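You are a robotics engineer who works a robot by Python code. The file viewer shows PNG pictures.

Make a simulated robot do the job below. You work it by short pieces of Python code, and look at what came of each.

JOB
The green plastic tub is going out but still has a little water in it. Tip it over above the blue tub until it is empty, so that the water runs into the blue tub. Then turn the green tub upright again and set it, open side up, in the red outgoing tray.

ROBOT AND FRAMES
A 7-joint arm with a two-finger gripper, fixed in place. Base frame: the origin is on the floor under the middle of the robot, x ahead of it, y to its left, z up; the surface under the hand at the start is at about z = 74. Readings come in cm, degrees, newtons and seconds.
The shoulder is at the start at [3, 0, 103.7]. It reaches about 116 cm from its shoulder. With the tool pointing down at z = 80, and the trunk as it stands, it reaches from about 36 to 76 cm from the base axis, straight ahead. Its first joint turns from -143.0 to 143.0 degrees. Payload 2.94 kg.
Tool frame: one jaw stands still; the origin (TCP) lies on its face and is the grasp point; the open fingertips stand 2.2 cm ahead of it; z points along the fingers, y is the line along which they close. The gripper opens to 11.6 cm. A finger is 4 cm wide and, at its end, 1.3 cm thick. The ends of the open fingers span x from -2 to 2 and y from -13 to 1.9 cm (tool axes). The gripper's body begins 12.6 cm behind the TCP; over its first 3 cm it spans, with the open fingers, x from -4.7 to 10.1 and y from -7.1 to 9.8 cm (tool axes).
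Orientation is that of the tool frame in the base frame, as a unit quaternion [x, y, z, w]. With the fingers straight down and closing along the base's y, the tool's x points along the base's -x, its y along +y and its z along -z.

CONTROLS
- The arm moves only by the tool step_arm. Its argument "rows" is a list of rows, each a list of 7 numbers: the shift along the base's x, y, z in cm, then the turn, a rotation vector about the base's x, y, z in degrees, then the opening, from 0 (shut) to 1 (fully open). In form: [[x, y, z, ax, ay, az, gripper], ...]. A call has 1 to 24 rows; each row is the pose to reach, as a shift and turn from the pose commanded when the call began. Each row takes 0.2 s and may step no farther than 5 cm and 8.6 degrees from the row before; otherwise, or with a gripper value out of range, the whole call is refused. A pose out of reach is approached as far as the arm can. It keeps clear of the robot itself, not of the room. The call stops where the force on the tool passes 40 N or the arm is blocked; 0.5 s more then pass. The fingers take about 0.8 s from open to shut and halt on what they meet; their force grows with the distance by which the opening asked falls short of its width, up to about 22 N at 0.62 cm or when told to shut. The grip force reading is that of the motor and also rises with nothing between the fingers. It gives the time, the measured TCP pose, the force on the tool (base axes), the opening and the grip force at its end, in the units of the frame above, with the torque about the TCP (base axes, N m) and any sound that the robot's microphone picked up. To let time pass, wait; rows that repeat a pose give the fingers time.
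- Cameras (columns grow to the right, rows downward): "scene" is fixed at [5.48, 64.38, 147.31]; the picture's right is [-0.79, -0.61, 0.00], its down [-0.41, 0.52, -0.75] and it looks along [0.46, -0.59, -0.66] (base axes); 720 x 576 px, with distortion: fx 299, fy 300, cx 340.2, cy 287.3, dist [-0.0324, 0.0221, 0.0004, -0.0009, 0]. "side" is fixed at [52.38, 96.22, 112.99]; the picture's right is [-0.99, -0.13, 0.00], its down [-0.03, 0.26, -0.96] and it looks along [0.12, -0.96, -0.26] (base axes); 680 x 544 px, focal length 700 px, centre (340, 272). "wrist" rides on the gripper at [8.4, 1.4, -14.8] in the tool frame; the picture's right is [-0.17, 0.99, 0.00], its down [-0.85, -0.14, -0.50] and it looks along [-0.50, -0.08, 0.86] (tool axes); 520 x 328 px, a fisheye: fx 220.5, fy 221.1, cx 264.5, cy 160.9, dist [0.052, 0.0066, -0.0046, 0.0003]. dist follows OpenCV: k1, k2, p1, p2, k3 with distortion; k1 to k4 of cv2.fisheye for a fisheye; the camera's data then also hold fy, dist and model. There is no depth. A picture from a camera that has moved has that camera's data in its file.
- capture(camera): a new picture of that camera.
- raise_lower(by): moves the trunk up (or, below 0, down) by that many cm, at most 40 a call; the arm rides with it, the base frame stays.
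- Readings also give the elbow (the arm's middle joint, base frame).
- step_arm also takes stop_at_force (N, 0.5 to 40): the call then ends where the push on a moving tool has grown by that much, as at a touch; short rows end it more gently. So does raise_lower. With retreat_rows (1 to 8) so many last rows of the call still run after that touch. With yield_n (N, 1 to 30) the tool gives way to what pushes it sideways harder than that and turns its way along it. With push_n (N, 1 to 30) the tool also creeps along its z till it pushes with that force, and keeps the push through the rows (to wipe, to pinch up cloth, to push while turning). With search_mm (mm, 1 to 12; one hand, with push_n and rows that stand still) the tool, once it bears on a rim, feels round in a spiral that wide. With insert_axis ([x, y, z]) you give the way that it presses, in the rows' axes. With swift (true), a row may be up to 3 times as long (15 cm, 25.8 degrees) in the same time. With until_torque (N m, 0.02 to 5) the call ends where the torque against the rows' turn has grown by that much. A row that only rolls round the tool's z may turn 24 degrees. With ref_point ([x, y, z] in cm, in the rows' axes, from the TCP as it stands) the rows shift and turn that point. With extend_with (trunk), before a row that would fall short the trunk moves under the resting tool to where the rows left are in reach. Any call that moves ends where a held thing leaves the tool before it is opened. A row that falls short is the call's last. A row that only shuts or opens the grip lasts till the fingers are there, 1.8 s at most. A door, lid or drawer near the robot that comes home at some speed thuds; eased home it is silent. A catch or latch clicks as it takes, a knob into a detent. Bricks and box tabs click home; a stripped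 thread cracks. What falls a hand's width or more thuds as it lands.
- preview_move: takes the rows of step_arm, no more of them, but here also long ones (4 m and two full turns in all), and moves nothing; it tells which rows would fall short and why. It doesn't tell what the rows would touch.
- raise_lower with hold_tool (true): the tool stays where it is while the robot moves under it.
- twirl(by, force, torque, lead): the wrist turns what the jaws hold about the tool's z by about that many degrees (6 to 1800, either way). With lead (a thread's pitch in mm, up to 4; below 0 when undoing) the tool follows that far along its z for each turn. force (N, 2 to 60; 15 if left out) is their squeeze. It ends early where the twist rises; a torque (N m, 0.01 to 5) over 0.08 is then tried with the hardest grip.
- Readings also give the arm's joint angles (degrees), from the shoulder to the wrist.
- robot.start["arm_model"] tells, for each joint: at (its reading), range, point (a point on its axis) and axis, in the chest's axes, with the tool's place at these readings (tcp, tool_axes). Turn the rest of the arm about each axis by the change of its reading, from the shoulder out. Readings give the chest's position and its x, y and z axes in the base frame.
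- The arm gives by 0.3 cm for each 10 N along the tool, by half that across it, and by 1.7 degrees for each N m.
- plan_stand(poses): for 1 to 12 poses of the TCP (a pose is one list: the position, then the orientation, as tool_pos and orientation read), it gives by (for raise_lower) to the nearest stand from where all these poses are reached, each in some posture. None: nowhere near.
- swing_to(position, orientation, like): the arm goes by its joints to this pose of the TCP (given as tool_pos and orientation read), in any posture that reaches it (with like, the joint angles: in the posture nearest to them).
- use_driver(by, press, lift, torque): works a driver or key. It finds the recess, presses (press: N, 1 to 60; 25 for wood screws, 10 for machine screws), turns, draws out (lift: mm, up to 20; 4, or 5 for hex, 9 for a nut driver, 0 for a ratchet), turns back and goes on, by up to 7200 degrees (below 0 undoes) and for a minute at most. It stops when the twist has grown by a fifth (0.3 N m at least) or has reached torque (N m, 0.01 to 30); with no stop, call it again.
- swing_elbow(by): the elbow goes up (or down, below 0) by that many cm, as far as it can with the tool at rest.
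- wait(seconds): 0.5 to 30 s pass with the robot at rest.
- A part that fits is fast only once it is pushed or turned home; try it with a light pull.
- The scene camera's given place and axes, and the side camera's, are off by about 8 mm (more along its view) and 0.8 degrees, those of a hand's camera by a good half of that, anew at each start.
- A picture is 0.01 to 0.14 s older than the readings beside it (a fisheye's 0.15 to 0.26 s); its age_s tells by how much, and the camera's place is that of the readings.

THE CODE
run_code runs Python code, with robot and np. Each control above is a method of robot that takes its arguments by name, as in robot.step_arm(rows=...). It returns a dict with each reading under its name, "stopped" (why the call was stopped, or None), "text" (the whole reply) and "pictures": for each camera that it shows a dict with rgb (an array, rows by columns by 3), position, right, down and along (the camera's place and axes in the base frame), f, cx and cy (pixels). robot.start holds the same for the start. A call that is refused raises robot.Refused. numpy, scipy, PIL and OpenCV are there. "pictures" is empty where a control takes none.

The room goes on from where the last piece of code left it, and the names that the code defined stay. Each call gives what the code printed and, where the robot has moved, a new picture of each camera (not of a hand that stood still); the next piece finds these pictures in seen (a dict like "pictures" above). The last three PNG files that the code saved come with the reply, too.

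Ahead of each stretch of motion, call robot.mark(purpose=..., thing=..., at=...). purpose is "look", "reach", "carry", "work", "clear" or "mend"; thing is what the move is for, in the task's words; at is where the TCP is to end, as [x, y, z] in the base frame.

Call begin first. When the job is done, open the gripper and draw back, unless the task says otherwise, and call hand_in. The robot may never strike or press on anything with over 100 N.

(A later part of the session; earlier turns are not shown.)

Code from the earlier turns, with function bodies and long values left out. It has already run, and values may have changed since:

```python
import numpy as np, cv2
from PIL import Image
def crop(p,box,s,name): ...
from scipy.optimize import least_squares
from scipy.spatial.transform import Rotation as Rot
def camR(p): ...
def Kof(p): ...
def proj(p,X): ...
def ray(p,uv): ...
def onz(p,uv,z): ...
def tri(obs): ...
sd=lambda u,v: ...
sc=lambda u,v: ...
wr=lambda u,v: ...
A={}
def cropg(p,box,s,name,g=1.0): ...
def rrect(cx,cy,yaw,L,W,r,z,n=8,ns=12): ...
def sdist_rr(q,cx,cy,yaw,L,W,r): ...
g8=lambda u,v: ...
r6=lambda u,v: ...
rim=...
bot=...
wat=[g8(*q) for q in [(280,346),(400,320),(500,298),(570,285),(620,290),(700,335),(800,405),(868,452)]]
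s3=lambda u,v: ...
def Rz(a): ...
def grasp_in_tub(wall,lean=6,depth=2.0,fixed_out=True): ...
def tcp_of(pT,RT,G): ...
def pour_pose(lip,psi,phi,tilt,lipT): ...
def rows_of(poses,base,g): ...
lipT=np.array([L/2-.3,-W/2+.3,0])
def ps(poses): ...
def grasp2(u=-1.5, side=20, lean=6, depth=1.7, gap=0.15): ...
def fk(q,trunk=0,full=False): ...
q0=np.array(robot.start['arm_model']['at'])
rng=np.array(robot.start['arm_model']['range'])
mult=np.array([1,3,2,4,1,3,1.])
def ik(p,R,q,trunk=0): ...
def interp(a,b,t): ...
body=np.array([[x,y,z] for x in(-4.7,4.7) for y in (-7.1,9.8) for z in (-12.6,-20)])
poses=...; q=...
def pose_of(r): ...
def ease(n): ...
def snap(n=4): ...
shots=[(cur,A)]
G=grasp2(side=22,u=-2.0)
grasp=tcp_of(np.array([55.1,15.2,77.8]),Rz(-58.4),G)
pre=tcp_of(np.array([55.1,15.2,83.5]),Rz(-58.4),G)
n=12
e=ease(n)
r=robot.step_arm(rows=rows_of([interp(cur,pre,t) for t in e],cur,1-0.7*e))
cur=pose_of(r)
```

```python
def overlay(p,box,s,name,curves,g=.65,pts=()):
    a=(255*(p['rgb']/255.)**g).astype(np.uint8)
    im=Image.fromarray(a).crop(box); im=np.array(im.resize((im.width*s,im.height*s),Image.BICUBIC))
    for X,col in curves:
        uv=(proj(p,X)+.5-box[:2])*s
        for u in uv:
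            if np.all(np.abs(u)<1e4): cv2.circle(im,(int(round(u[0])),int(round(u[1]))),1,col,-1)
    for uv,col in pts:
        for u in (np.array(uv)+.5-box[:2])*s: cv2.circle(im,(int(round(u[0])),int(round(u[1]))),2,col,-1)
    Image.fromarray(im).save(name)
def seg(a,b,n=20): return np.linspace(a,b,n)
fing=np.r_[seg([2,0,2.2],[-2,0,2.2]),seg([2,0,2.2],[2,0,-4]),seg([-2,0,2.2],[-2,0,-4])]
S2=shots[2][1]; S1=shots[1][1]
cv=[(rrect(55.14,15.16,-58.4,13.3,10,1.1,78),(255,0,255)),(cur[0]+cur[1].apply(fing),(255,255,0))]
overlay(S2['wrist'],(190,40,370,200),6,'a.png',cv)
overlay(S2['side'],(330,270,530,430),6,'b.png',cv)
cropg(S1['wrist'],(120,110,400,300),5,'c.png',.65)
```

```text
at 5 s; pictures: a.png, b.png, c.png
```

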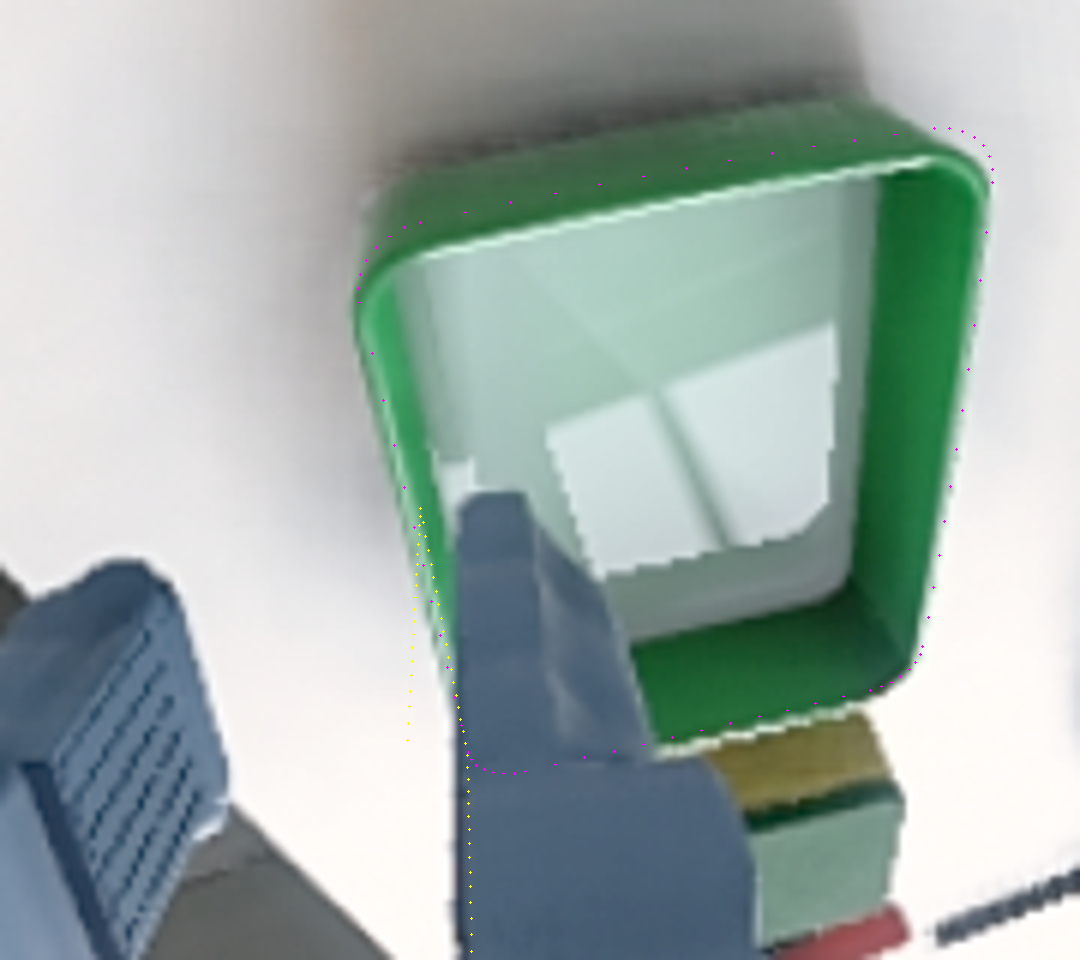

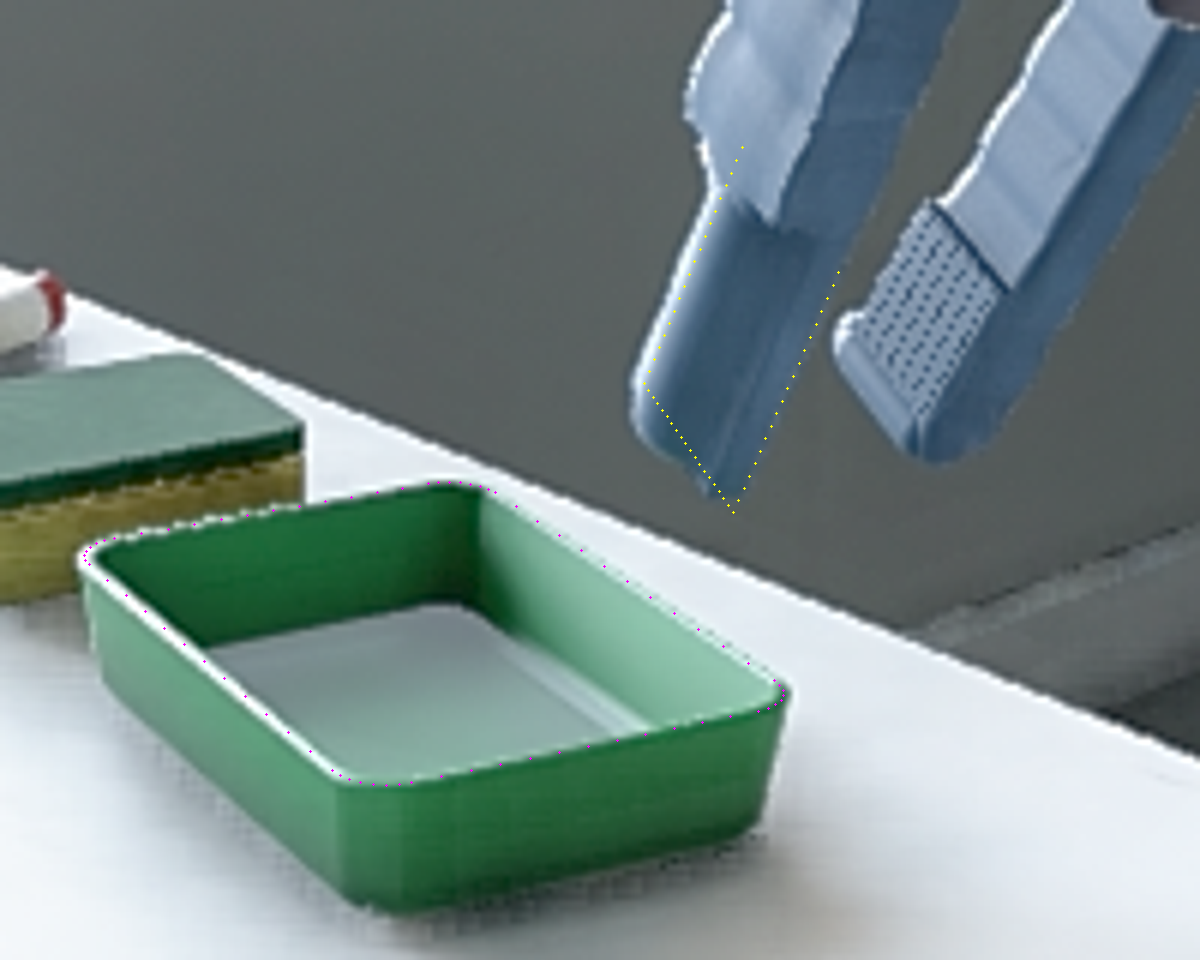

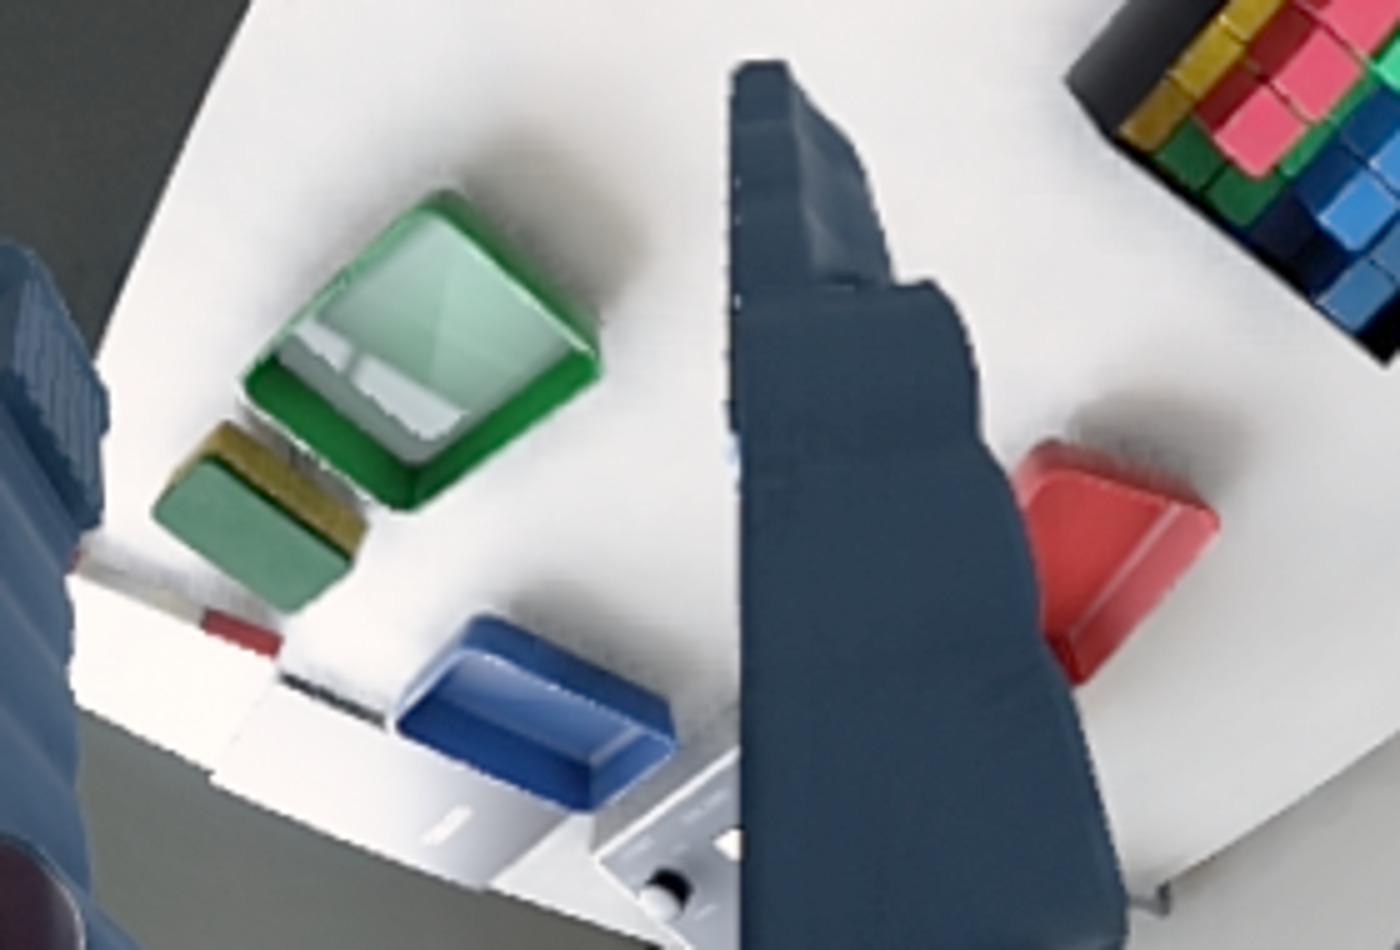

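```python
cropg(S2['wrist'],(360,0,520,200),6,'a.png',.65)
cropg(A['scene'],(175,240,295,320),10,'b.png',.65)
cropg(S1['wrist'],(300,10,460,160),7,'c.png',.65)
```

```text
at 5 s; pictures: a.png, b.png, c.png
```

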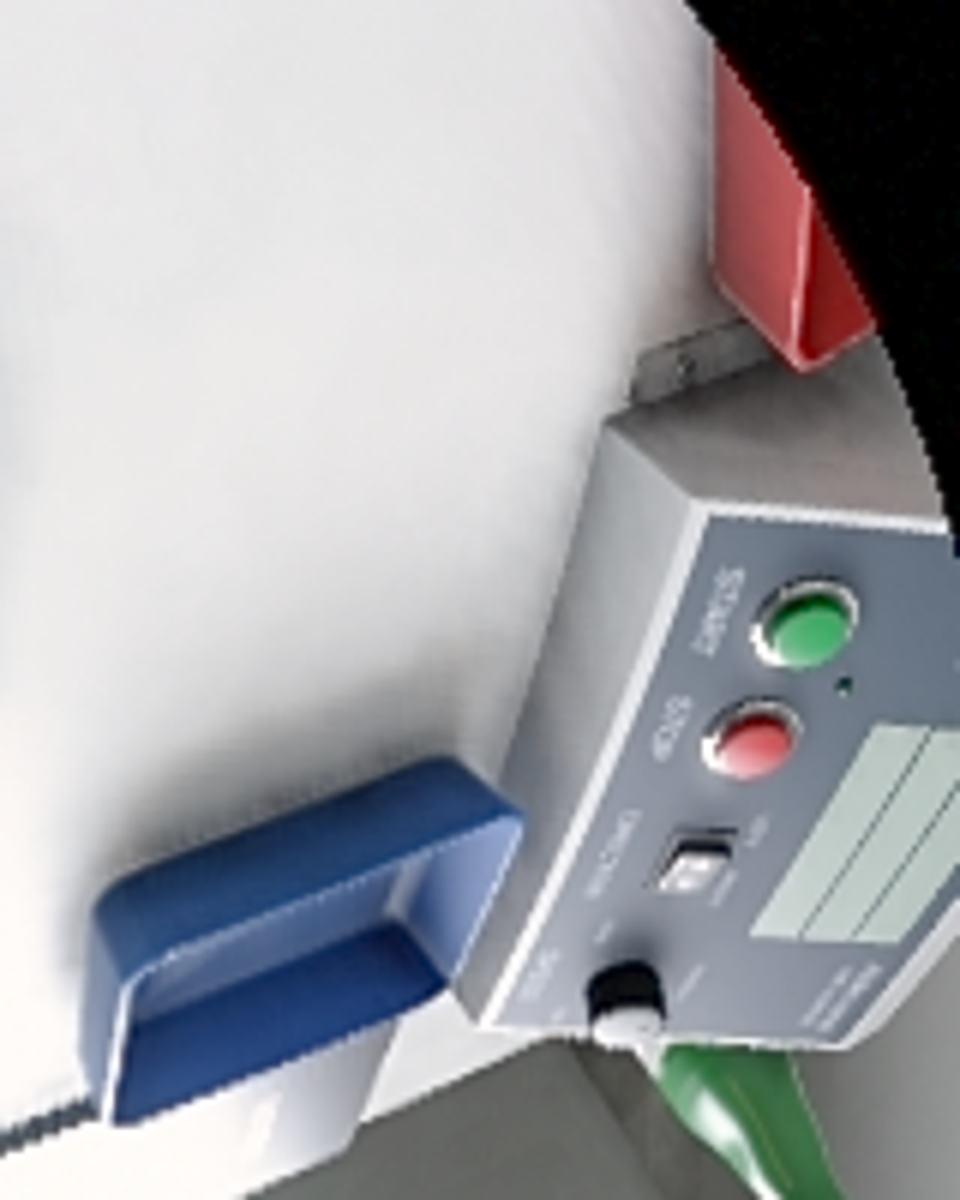

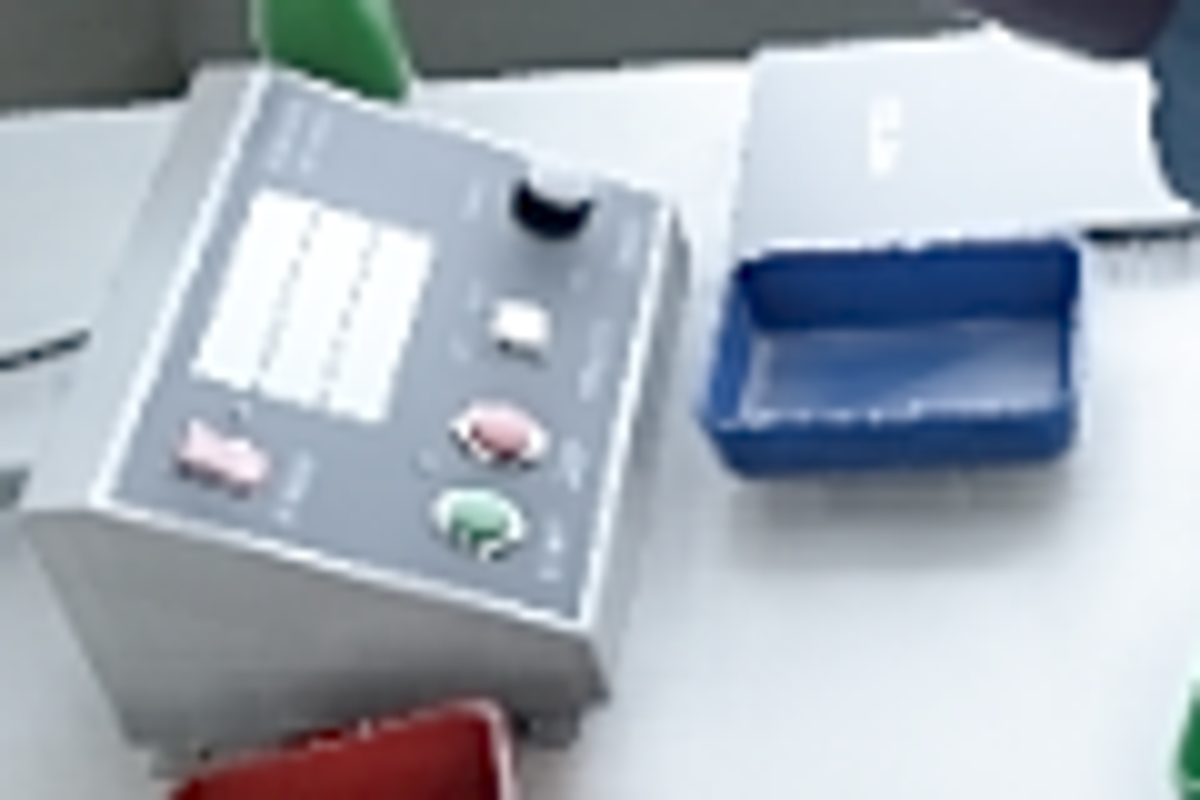

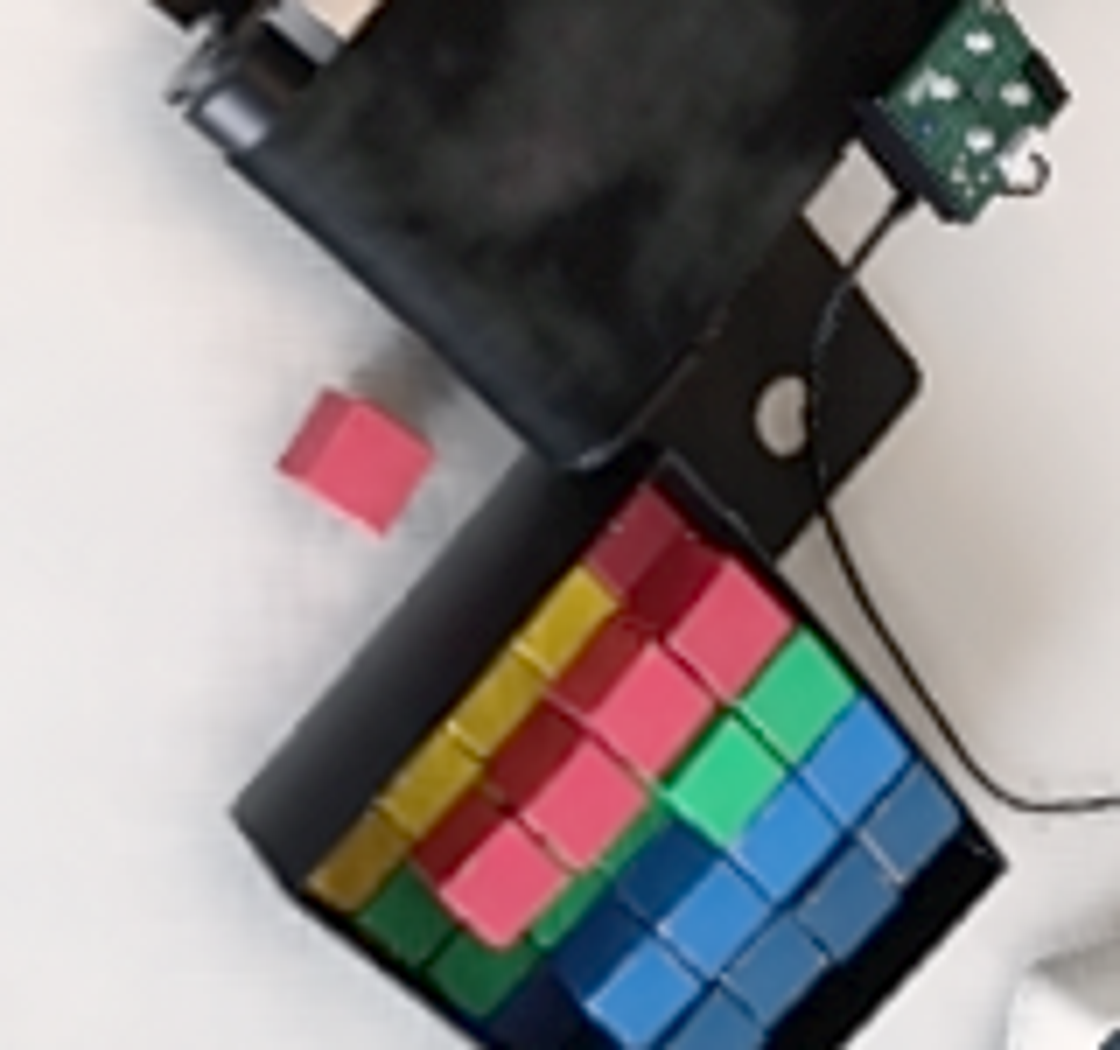

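```python
cropg(A['wrist'],(190,50,430,290),5,'a.png',.65)
cropg(A['scene'],(170,355,330,455),8,'b.png',.65)
cropg(A['side'],(60,325,290,425),6,'c.png',.65)
```

```text
at 5 s; pictures: a.png, b.png, c.png
```

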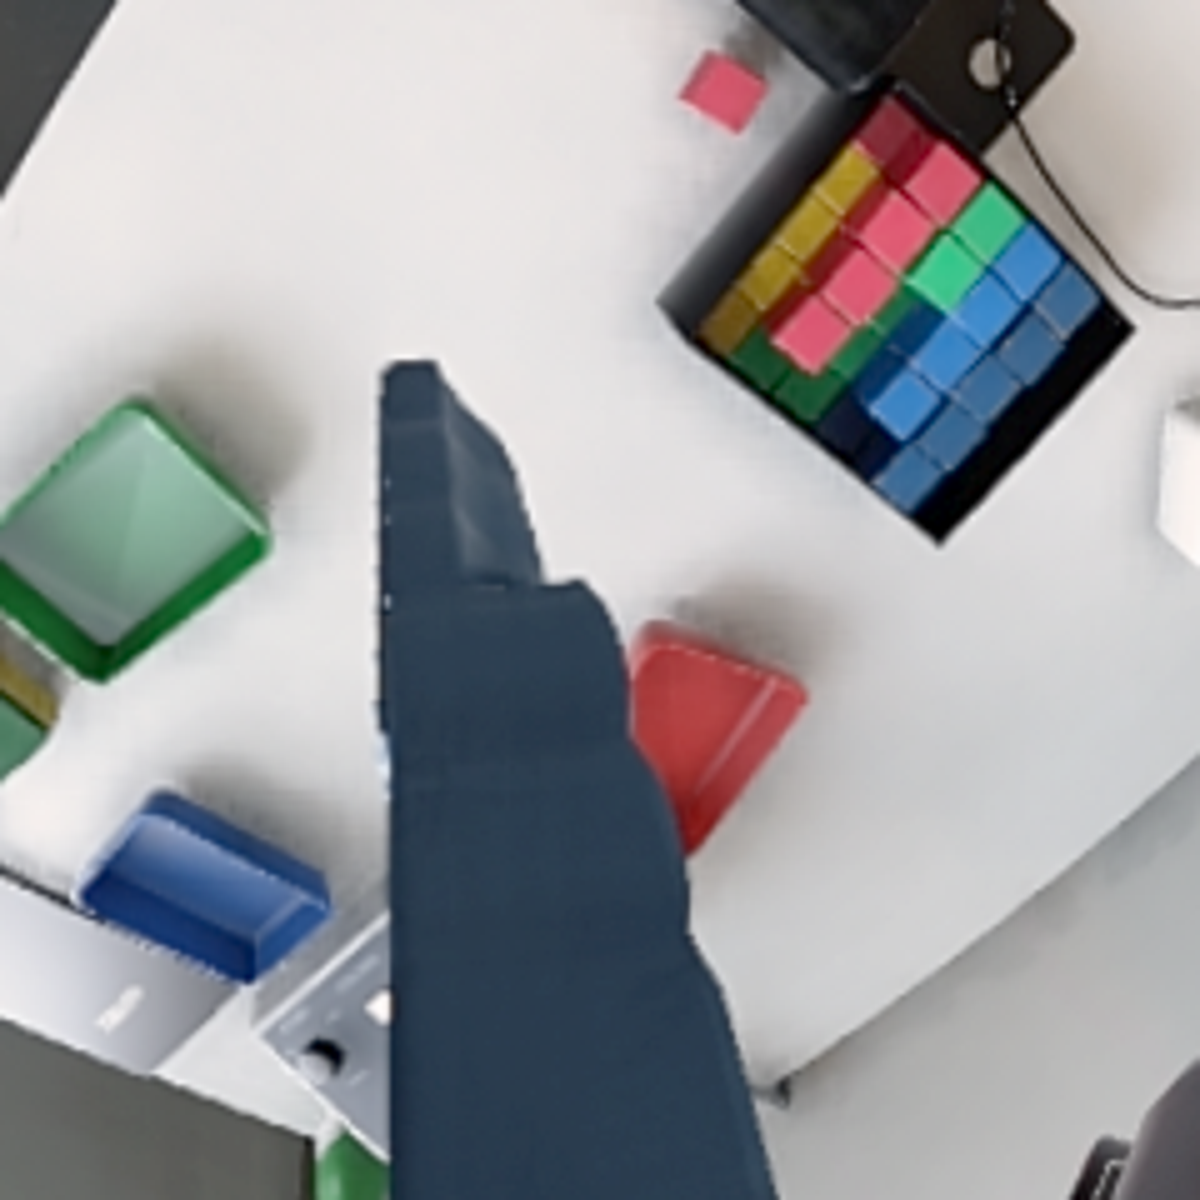

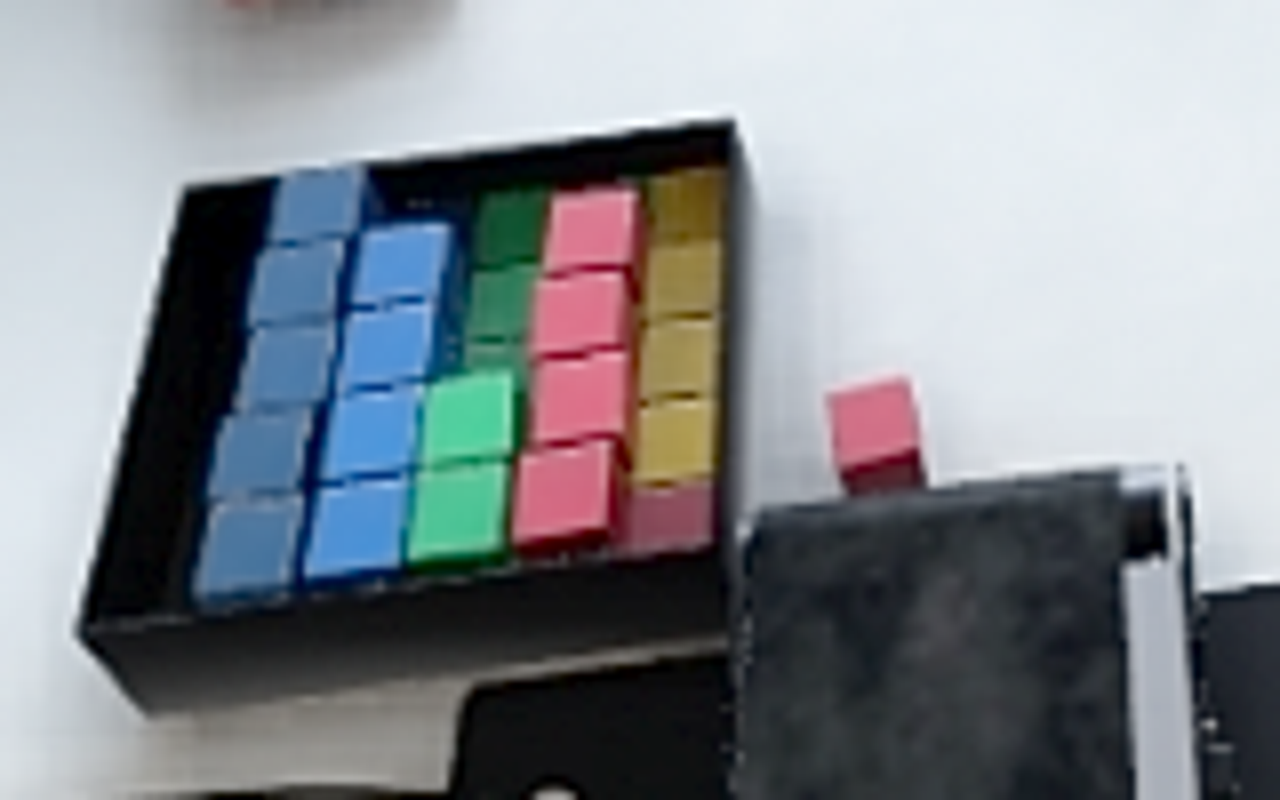

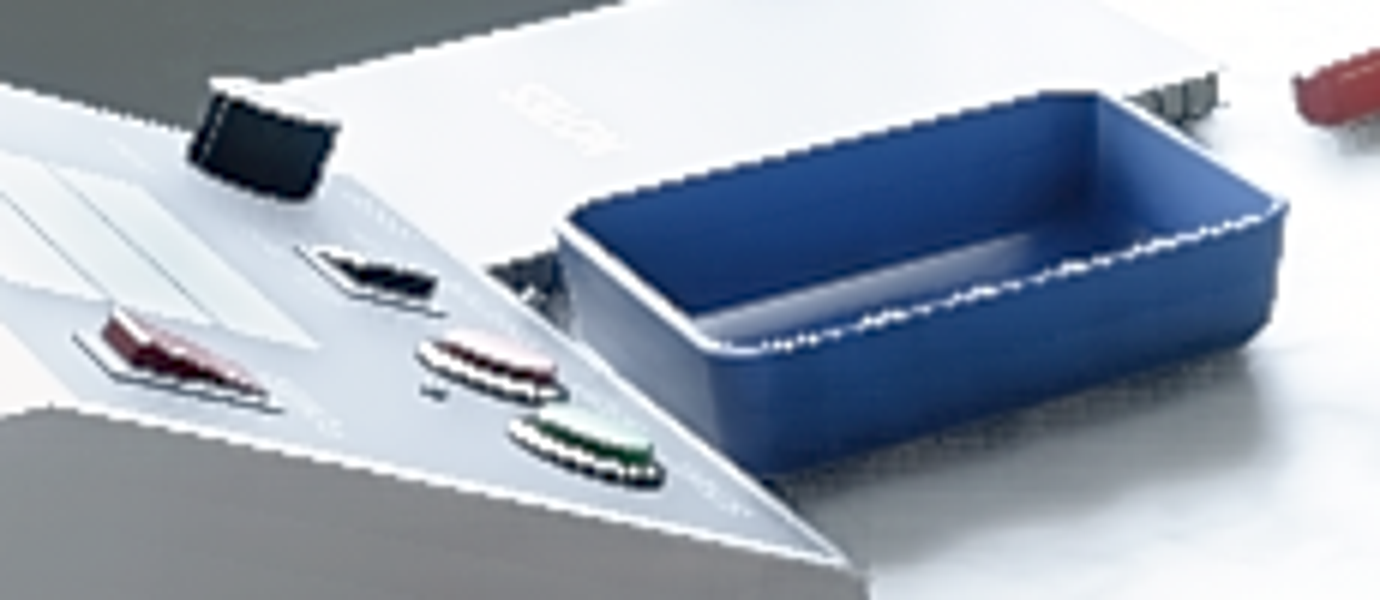

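```python
def C(x0,y0,s,l): return np.array([(x0+u/s-.5,y0+v/s-.5) for u,v in l])
views={'side':('side',A['side']),'scene':('scene',A['scene']),'w0':('wrist',A['wrist']),'w1':('wrist',S1['wrist']),'w2':('wrist',S2['wrist'])}
rimobs=[('g','side',np.array(rim['g']['side'])),('r','side',np.array(rim['r']['side'])),
('b','side',C(60,325,6,[(562,228),(590,203),(700,175),(850,138),(1000,100),(1070,89),(1110,96),(1200,152),(1280,205),(1240,225),(1100,262),(950,298),(800,338),(740,352),(705,340),(630,281)])),
('g','scene',C(280,280,16,[(345,175),(450,174),(600,182),(730,190),(768,220),(748,400),(715,580),(680,650),(600,657),(400,637),(240,618),(206,585),(250,420),(305,240)])),
('r','scene',C(180,302,16,[(190,290),(250,245),(430,198),(640,140),(700,140),(730,260),(765,470),(780,590),(740,635),(550,690),(350,755),(240,778),(200,740),(190,500)])),
('b','scene',C(175,240,10,[(745,262),(850,250),(1000,240),(1065,238),(1078,270),(1072,380),(1040,412),(900,416),(760,424),(705,415),(715,345)])),
('g','w0',C(172,120,12,[(118,520),(170,455),(300,330),(450,182),(520,138),(575,185),(700,305),(840,435),(862,475),(800,532),(650,650),(500,778),(450,797),(380,762),(250,665),(170,598)])),
('g','w1',C(120,110,5,[(243,385),(280,340),(345,275),(410,215),(432,210),(455,232),(520,291),(585,348),(598,372),(550,410),(480,462),(415,510),(380,502),(310,450),(260,412)])),
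('g','w2',C(190,40,6,[(360,315),(380,275),(430,254),(550,229),(700,201),(850,172),(930,159),(970,172),(986,210),(965,370),(940,520),(918,650),(890,690),(850,706),(750,730),(665,752),(440,640),(410,520),(380,400)])),
('b','w0',C(190,50,5,[(80,893),(115,847),(155,808),(200,832),(270,872),(325,902),(315,925),(280,958),(245,982),(200,962),(130,926)])),
('b','w1',C(120,110,5,[(395,720),(425,683),(468,646),(520,668),(600,705),(665,735),(672,748),(630,783),(585,810),(520,787),(450,757)])),
('b','w2',C(360,0,6,[(128,985),(180,955),(300,903),(400,860),(490,822),(520,828),(490,895),(452,978),(400,1018),(300,1060),(150,1120),(108,1120),(118,1050)])),
('r','w0',C(190,50,5,[(640,660),(665,642),(720,658),(785,680),(805,695),(770,750),(720,818)])),
('r','w1',C(120,110,5,[(1030,500),(1060,474),(1120,487),(1190,506),(1217,520),(1170,585),(1110,660),(1082,684)])),
('r','w2',C(360,0,6,[(808,200),(802,280),(797,350),(810,370),(860,338)]))]
ptobs={
'gbtn':{'side':C(60,325,6,[(597,428)]),'scene':C(175,240,10,[(481,515)]),'w2':C(360,0,6,[(810,632)])},
'rbtn':{'side':C(60,325,6,[(502,350)]),'scene':C(175,240,10,[(501,428)]),'w2':C(360,0,6,[(756,749)])},
'knob':{'side':C(60,325,6,[(277,102)]),'scene':C(175,240,10,[(556,178)]),'w2':C(360,0,6,[(628,1027)]),'w1':C(120,110,5,[(660,913)]),'w0':C(190,50,5,[(318,1067)])},
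'lcd1':{'side':C(60,325,6,[(325,352)]),'scene':C(175,240,10,[(383,422)]),'w2':C(360,0,6,[(876,724)])},
'lcd2':{'side':C(60,325,6,[(142,187)]),'scene':C(175,240,10,[(435,238)]),'w2':C(360,0,6,[(749,935)])},
'pc':{'side':C(60,325,6,[(852,566)]),'scene':C(175,240,10,[(585,630)]),'w2':C(360,0,6,[(700,505)])},
'cube':{'scene':C(170,355,8,[(873,422)]),'w0':C(190,50,5,[(733,95)]),'w1':C(300,10,7,[(371,467)])},
'bt1':{'scene':C(170,355,8,[(183,188)]),'w0':C(190,50,5,[(940,547)]),'w1':C(120,110,5,[(1385,368)])},
'bt2':{'scene':C(170,355,8,[(76,634)]),'w0':C(190,50,5,[(1136,327)]),'w1':C(300,10,7,[(1010,866)])},
'bt3':{'scene':C(170,355,8,[(734,119)]),'w0':C(190,50,5,[(688,342)]),'w1':C(300,10,7,[(292,895)]),'side':np.array([sd(1152,558)])},
'pk':{'scene':C(170,355,8,[(591,229)]),'w0':C(190,50,5,[(812,334)]),'w1':C(300,10,7,[(505,884)]),'side':np.array([sd(1155,660)])},
'gc':{'scene':C(170,355,8,[(468,417)]),'w0':C(190,50,5,[(945,272)]),'w1':C(300,10,7,[(726,782)])},
}
# finger marks: (view, tool pose index, kind, tool point(s), pixels)
tobs=[('w2',2,'line',([2,0,2],[2,0,-2.5]),C(190,40,6,[(457,530),(455,640),(456,750)])),
('w2',2,'line',([2,0.1,2.2],[2,.6,2.2]),C(190,40,6,[(490,492)])),
('side',2,'line',([2,0,2],[2,0,-2.5]),C(330,270,6,[(747,472),(800,355),(845,265)])),
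('side',2,'line',([2,0.1,2.2],[2,.6,2.2]),C(330,270,6,[(722,499)])),
('side',0,'line',([-2,0,2],[-2,0,-2.5]),C(510,0,6,[(294,920),(308,700),(320,500)])),
('side',0,'line',([-2,.6,2.2],[2,.6,2.2]),C(510,0,6,[(330,940),(530,940)])),
('side',0,'line',([2,.6,2],[2,.6,-2.5]),C(510,0,6,[(554,920),(576,700)])),
('scene',0,'pt',[2,0.3,2.2],C(230,140,7,[(578,1046)]))]
def adj(p,d):
    q=dict(p); M=camR(p); U,_,Vt=np.linalg.svd(M); M=U@Vt
    q['position']=p['position']+d[:3]@M
    M2=Rot.from_rotvec(np.radians(d[3:])).as_matrix()@M
    q['right'],q['down'],q['along']=M2; return q
def polydist(uv,poly,closed=True):
    a=poly if closed else poly[:-1]; b=np.roll(poly,-1,0) if closed else poly[1:]
    d=b-a; w=uv[:,None]-a[None]; t=np.clip((w*d).sum(2)/((d*d).sum(1)+1e-12),0,1)
    e=w-t[...,None]*d; n=np.linalg.norm(e,axis=2); i=n.argmin(1); k=np.arange(len(uv))
    return n[k,i]*np.sign(d[i,0]*e[k,i,1]-d[i,1]*e[k,i,0])
ci={'side':0,'scene':1,'wrist':2}; ti={'g':0,'r':1,'b':2}
def BA(x0=None,same=False):
    names=list(ptobs)
    X0=[tri([(views[v][1],u[0]) for v,u in ptobs[k].items()])[0] for k in names]
    x0=np.r_[np.zeros(18),[55.1,15,-58.4,13.3,10,78],[72.2,41.8,-30.4,13.2,10,78],[79.8,13.3,42.7,13.3,10,78],1.15,np.ravel(X0)]
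    def res(x,rep=False):
        V={k:adj(p,x[6*ci[c]:6*ci[c]+6]) for k,(c,p) in views.items()}
        out=[x[:18]/np.r_[[.45,.45,.8,.46,.46,.46]*2,[.27,.27,.45,.27,.27,.27]]]
        for t,v,uv in rimobs:
            a=x[18+6*ti[t]:24+6*ti[t]]; e=polydist(uv,proj(V[v],rrect(*a[:5],x[36],a[5],ns=6))); out.append(e/.6)
            if rep: print(t,v,np.sqrt(np.mean(e**2)).round(2),e.mean().round(2))
        for i,k in enumerate(names):
            for v,u in ptobs[k].items(): out.append((proj(V[v],x[37+3*i:40+3*i])-u).ravel()/.6)
        for v,si,kind,tp,uv in tobs:
            p,R=shots[si][0]; q=proj(V[v],p+R.apply(np.atleast_2d(tp)))
            if kind=='pt': e=(q-uv).ravel()
            else:
                d=(q[1]-q[0]);d/=np.linalg.norm(d); w=uv-q[0]; e=d[0]*w[:,1]-d[1]*w[:,0]
            out.append(e/1.5)
            if rep: print('finger',v,si,e)
        T=x[18:36].reshape(3,6)
        if same: out.append(((T[:,3:]-T[:,3:].mean(0))/.01).ravel())
        return np.concatenate(out)
    s=least_squares(res,x0,loss='soft_l1',f_scale=2); res(s.x,True)
    sd_=np.sqrt(np.diag(np.linalg.inv(s.jac.T@s.jac)))
    print(s.cost);print(s.x[:18].reshape(3,6));print(s.x[18:36].reshape(3,6),s.x[36]);print(sd_[18:36].reshape(3,6)); print(dict(zip(names,s.x[37:].reshape(-1,3))))
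    return s.x
xb=BA()
```

```text
g side 0.33 0.21
r side 0.42 -0.1
b side 0.38 -0.1
g scene 0.25 -0.06
r scene 0.25 0.1
b scene 0.32 -0.06
g w0 0.35 -0.08
g w1 0.54 -0.19
g w2 0.32 -0.09
b w0 0.89 0.1
b w1 0.35 -0.0
b w2 0.33 0.14
r w0 0.58 0.4
r w1 0.48 -0.1
r w2 0.45 0.39
finger w2 2 [-1.09 -0.84 -1.09]
finger w2 2 [0.86]
finger side 2 [-2.03 -1.79 -0.95]
finger side 2 [1.65]
finger side 0 [2.61 2.06 1.44]
finger side 0 [2.36 2.07]
finger side 0 [-1.53 -1.41]
finger scene 0 [ 2.42 -1.  ]
78.54123562747603
[[-0.33 -0.35  0.04  0.26 -0.09 -0.23]
 [ 0.5  -0.85  0.5   0.38 -0.43  0.08]
 [-0.36 -0.02  0.92  0.19  0.18 -0.01]]
[[ 55.45  13.73 -58.24  13.4   10.03  77.26]
 [ 72.96  40.66 -30.84  13.4   10.17  77.32]
 [ 80.31  11.93  43.61  13.45   9.92  77.16]] 1.0326069406957903
[[0.09 0.11 0.3  0.09 0.06 0.15]
 [0.17 0.15 0.36 0.08 0.06 0.18]
 [0.19 0.18 0.56 0.09 0.11 0.18]]
{'gbtn': array([81.  , 29.09, 79.92]), 'rbtn': array([84.07, 26.01, 79.93]), 'knob': array([92.78, 16.73, 81.08]), 'lcd1': array([86.08, 29.09, 81.21]), 'lcd2': array([93.2 , 21.88, 81.2 ]), 'pc': array([76.36, 29.1 , 77.45]), 'cube': array([38.56, 44.74, 76.51]), 'bt1': array([59.95, 53.71, 79.95]), 'bt2': array([49.79, 63.33, 80.05]), 'bt3': array([47.94, 41.28, 80.02]), 'pk': array([48.21, 46.73, 80.31]), 'gc': array([46.23, 52.88, 80.26])}
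at 5 s; pictures: none, as the robot has not moved
```

```python
tobs0=tobs
def setf(hw,tz):
    out=[]
    for v,si,kind,tp,uv in tobs0:
        t=np.array(tp,float); t[...,0]*=hw/2; t[...,2]=np.where(t[...,2]==2.2,tz,t[...,2]); out.append((v,si,kind,t,uv))
    return out
tobs=setf(1.82,2.15)
xb=BA(same=True)
def cal(p,c): return adj(p,xb[6*ci[c]:6*ci[c]+6])
TG,TR,TB=xb[18:36].reshape(3,6)
from scipy.spatial import ConvexHull
def solid(a,h,ins,fil=.3,t=.12):
    return np.r_[rrect(*a[:3],a[3]+2*t,a[4]+2*t,xb[36]+t,a[5]),
      np.concatenate([rrect(*a[:3],a[3]+2*t-2*ins-2*fil*(1-np.cos(u)),a[4]+2*t-2*ins-2*fil*(1-np.cos(u)),max(.3,xb[36]+t-fil*(1-np.cos(u))),a[5]-h+fil-fil*np.sin(u)) for u in np.linspace(0,np.pi/2,4)])]
sil=[(TG,cal(A['side'],'side'),np.r_[np.array(bot),C(330,335,8,[(110,260),(124,330),(1043,440),(1025,520)])]),
 (TR,cal(A['side'],'side'),C(100,425,6,[(80,380),(105,470),(135,528),(250,600),(400,693),(850,697),(950,627),(1060,550),(1095,490),(1107,400)])),
 (TG,cal(S2['wrist'],'wrist'),C(190,40,6,[(362,250),(420,170),(560,140),(700,115),(820,98),(900,118)]))]
def rs(x):
    o=[]
    for a,p,uv in sil:
        q=proj(p,solid(a,*x)); o.append(polydist(uv,q[ConvexHull(q).vertices]))
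    return np.concatenate(o)
s=least_squares(rs,[3.3,.3,.4]); print(s.x,s.fun)
for z in (74.4,74.6,74.8):
    q=np.array([onz(cal(A['side'],'side'),u,z) for u in wat]); q2=np.array([onz(cal(S2['wrist'],'wrist'),u,z) for u in C(190,40,6,[(878,190),(865,400),(852,560),(800,605),(650,641),(398,300),(430,440)])])
    print(z,sdist_rr(q,*TG[:5],1),sdist_rr(q2,*TG[:5],1))
```

```text
g side 0.3 0.19
r side 0.51 0.13
b side 0.47 -0.17
g scene 0.27 -0.1
r scene 0.26 0.17
b scene 0.31 -0.13
g w0 0.38 -0.16
g w1 0.6 -0.27
g w2 0.34 -0.15
b w0 0.85 -0.01
b w1 0.39 -0.11
b w2 0.26 0.04
r w0 0.57 0.48
r w1 0.6 0.0
r w2 0.42 0.25
finger w2 2 [-1.52 -1.37 -1.71]
finger w2 2 [-0.31]
finger side 2 [-1.66 -1.35 -0.46]
finger side 2 [1.21]
finger side 0 [ 0.5   0.01 -0.55]
finger side 0 [2.33 2.1 ]
finger side 0 [0.62 0.87]
finger scene 0 [ 2.3  -1.21]
79.97811520763338
[[-0.54 -0.16 -0.07  0.04 -0.2  -0.34]
 [ 0.32 -0.82  0.25  0.29 -0.51  0.05]
 [-0.29  0.09  0.76  0.22  0.22 -0.04]]
[[ 55.5   13.74 -58.38  13.46  10.08  77.41]
 [ 73.09  40.68 -31.01  13.46  10.09  77.42]
 [ 80.32  11.97  43.56  13.46  10.08  77.41]] 1.0491897044163185
[[0.08 0.11 0.29 0.07 0.05 0.14]
 [0.16 0.14 0.34 0.07 0.05 0.15]
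 [0.18 0.17 0.55 0.07 0.05 0.15]]
{'gbtn': array([81.07, 29.13, 80.1 ]), 'rbtn': array([84.13, 26.04, 80.13]), 'knob': array([92.81, 16.74, 81.31]), 'lcd1': array([86.13, 29.12, 81.4 ]), 'lcd2': array([93.24, 21.9 , 81.42]), 'pc': array([76.43, 29.14, 77.62]), 'cube': array([38.64, 44.83, 76.6 ]), 'bt1': array([60.06, 53.79, 80.07]), 'bt2': array([49.89, 63.44, 80.17]), 'bt3': array([48.06, 41.36, 80.07]), 'pk': array([48.34, 46.84, 80.36]), 'gc': array([46.32, 52.98, 80.37])}
[2.95 0.32 0.  ] [ 0.83  1.17  0.78  0.48  0.61  0.31 -0.39  0.11  0.31  0.62 -0.06 -0.13
  0.23 -0.27 -0.19 -0.49 -0.62 -0.4  -0.85 -1.3  -0.21 -0.15 -0.08 -0.35
 -0.17  1.18 -0.23 -0.28 -0.1   0.33  0.31]
74.4 [-0.11 -0.01  0.08  0.06 -0.11  0.01  0.04  0.07] [-0.5  -0.48 -0.45 -0.34 -0.28 -0.69 -0.71]
74.6 [-0.51 -0.42 -0.32 -0.35 -0.49 -0.23 -0.2  -0.17] [-0.6  -0.57 -0.54 -0.57 -0.52 -0.69 -0.7 ]
74.8 [-0.91 -0.82 -0.73 -0.75 -0.73 -0.47 -0.44 -0.4 ] [-0.69 -0.67 -0.63 -0.81 -0.76 -0.68 -0.7 ]
at 5 s; pictures: none, as the robot has not moved
```

```python
L,W,H=13.45,10.08,3.15
G=grasp2(side=22,u=-2.0,depth=1.65,gap=0.18)
pG=np.array([55.48,13.74,77.35]); RG=Rz(-58.35)
grasp=tcp_of(pG,RG,G)
base=interp(cur,pre,.5)
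inw=RG.apply([0,1,0])
robot.mark(purpose='reach',thing='green plastic tub',at=list(map(float,grasp[0])))
e=ease(10); path=[]
for t in e:
    p,R=interp(base,grasp,t); path.append((p+inw*0.45*np.sin(np.pi*t**1.5),R))
print(base[0],grasp[0],(grasp[0]-base[0])@inw)
r=robot.step_arm(rows=rows_of(path,base,0.3-0.1*e),stop_at_force=5); print(r['text']); cur=pose_of(r); cmd=grasp
S3=snap(); shots.append((cur,S3))
cv=[(rrect(*TG[:5],1.05,TG[5]),(255,0,255)),(cur[0]+cur[1].apply(fing),(255,255,0))]
overlay(cal(S3['wrist'],'wrist'),(190,50,400,220),5,'a.png',cv)
overlay(cal(S3['side'],'side'),(330,290,530,430),6,'b.png',cv)
```

```text
[49.31 15.08 83.87] [49.83 13.57 77.76] -0.35478997769525905
clock: 8.3
tool_pos: [50.01, 13.57, 77.81]
orientation: [0.488, 0.85, -0.048, 0.192]
contact_force: [0.5, -0.2, -0.1]
wrist_torque: [0.0, 0.03, -0.01]
width: 2.39
gripper_force: 0.0
joint angles: [-19.8, 13.0, -21.8, 28.9, 28.7, 6.7, 82.5]
elbow: [29.28, 24.29, 124.93]
joints allow a turn about the tool's z of: [110.0, -320.0]
trunk travel left (down, up): [-11.5, 37.5]
chest position: [0.06, 0.04, 102.21]
chest axes: [[1.0, 0.0, -0.0015], [0.0, 1.0, -0.001], [0.0015, 0.001, 1.0]]
at 8 s; pictures: scene, wrist, side, a.png, b.png
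```

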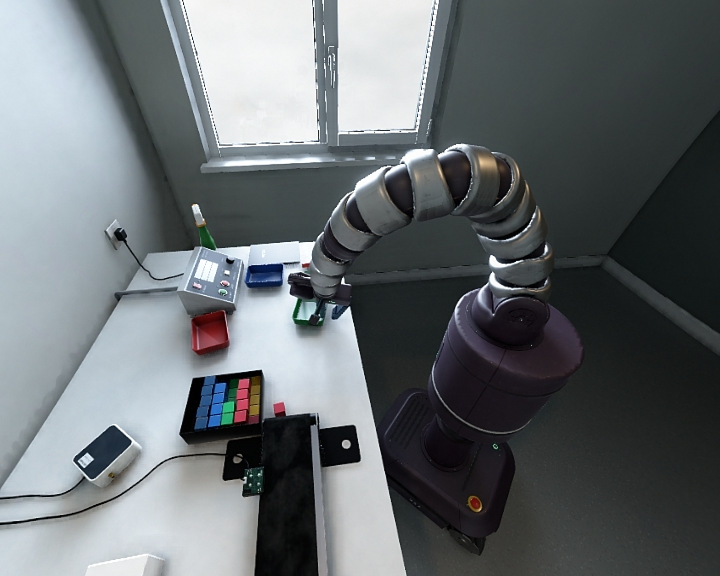

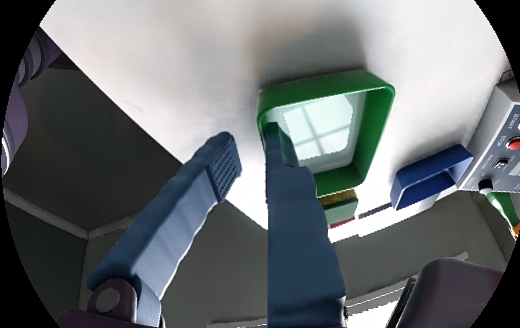

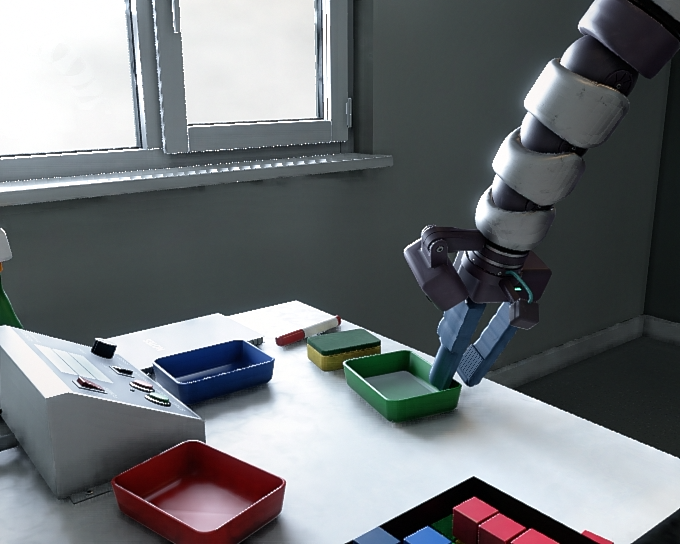

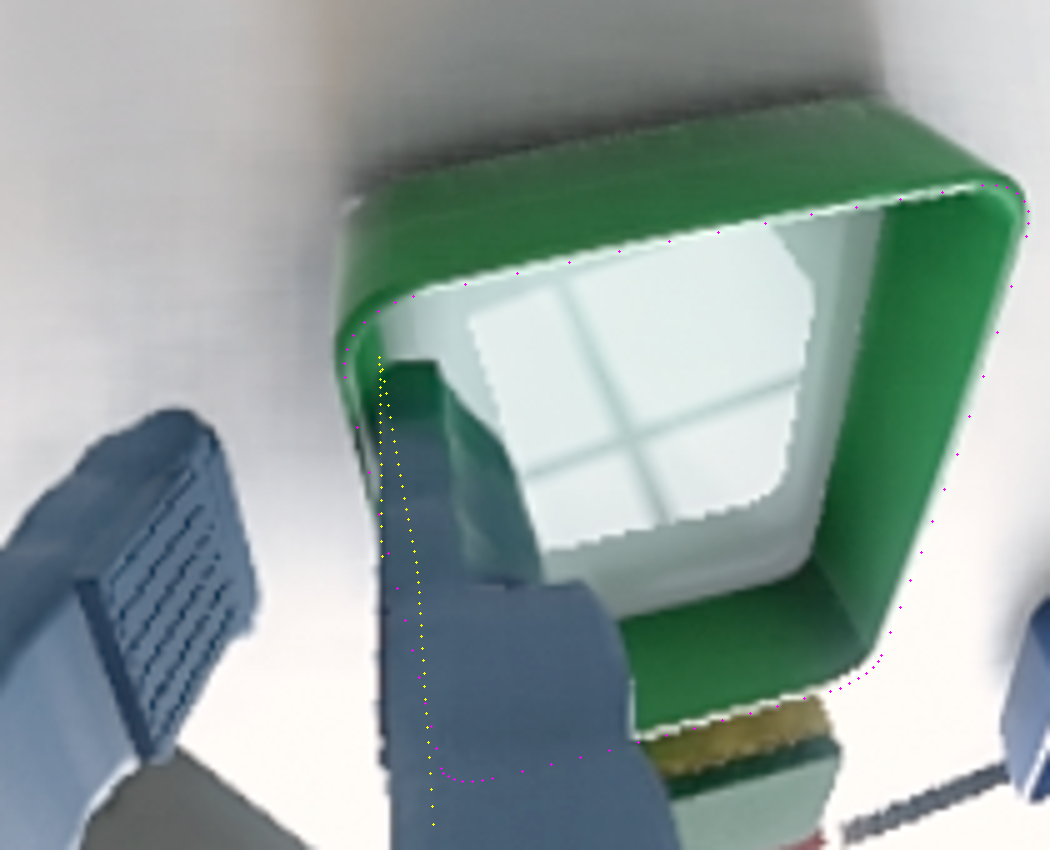

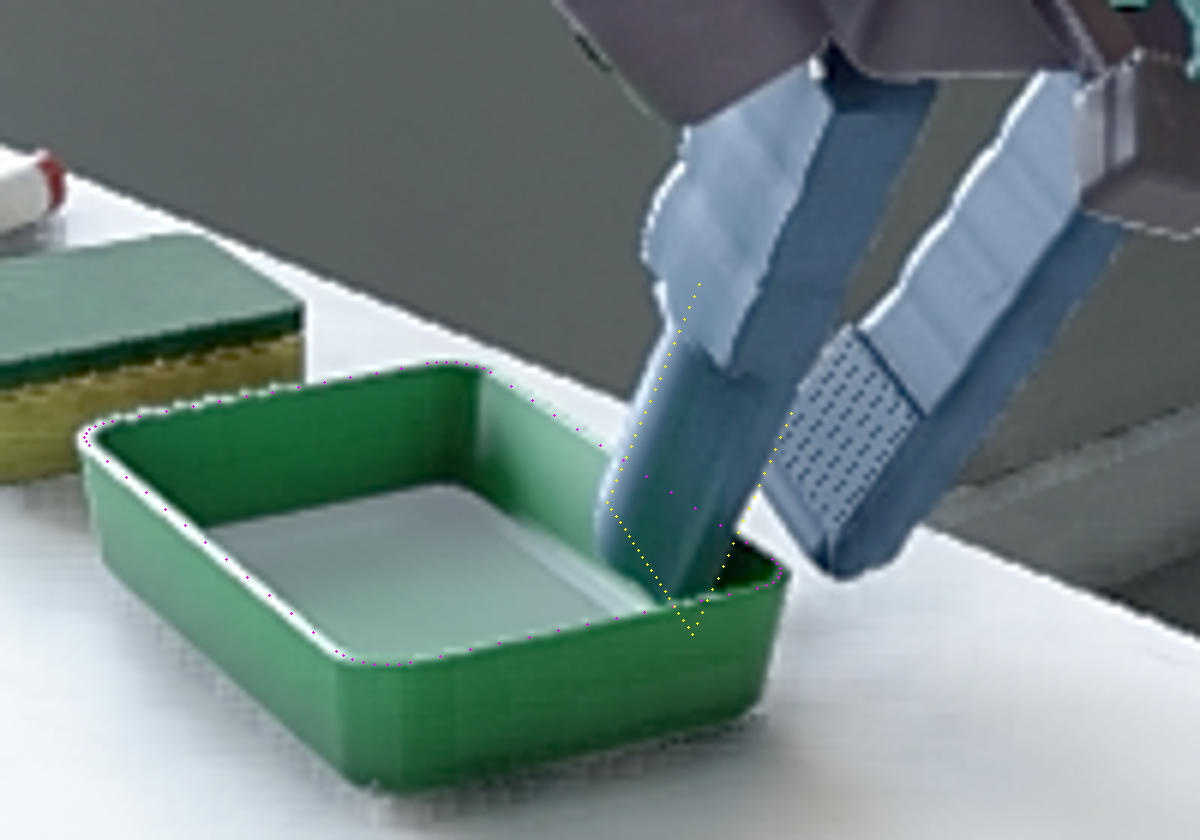

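```python
sh=-0.15*inw
r=robot.step_arm(rows=[list(map(float,np.r_[sh,0,0,0,g])) for g in (0.11,0,0)]); print(r['text']); cur=pose_of(r); cmd=(cmd[0]+sh,cmd[1])
S4=snap(); shots.append((cur,S4))
cv=[(rrect(*TG[:5],1.05,TG[5]),(255,0,255)),(cur[0]+cur[1].apply(fing),(255,255,0))]
overlay(cal(S4['wrist'],'wrist'),(190,50,400,220),5,'a.png',cv)
overlay(cal(S4['side'],'side'),(330,290,530,430),6,'b.png',cv)
```

```text
clock: 9.2
tool_pos: [49.83, 13.5, 77.91]
orientation: [0.486, 0.851, -0.047, 0.193]
contact_force: [0.5, 0.4, 0.3]
mean force: [-0.2, -0.06, 0.18]
wrist_torque: [0.06, -0.11, 0.02]
width: 0.26
gripper_force: 19.1
joint angles: [-20.1, 12.9, -21.6, 29.0, 28.7, 6.6, 82.4]
elbow: [29.07, 24.3, 124.65]
joints allow a turn about the tool's z of: [110.0, -320.0]
trunk travel left (down, up): [-11.5, 37.5]
chest position: [0.05, 0.04, 102.21]
chest axes: [[1.0, 0.0, -0.0014], [0.0, 1.0, -0.001], [0.0014, 0.001, 1.0]]
at 9 s; pictures: scene, wrist, side, a.png, b.png
```

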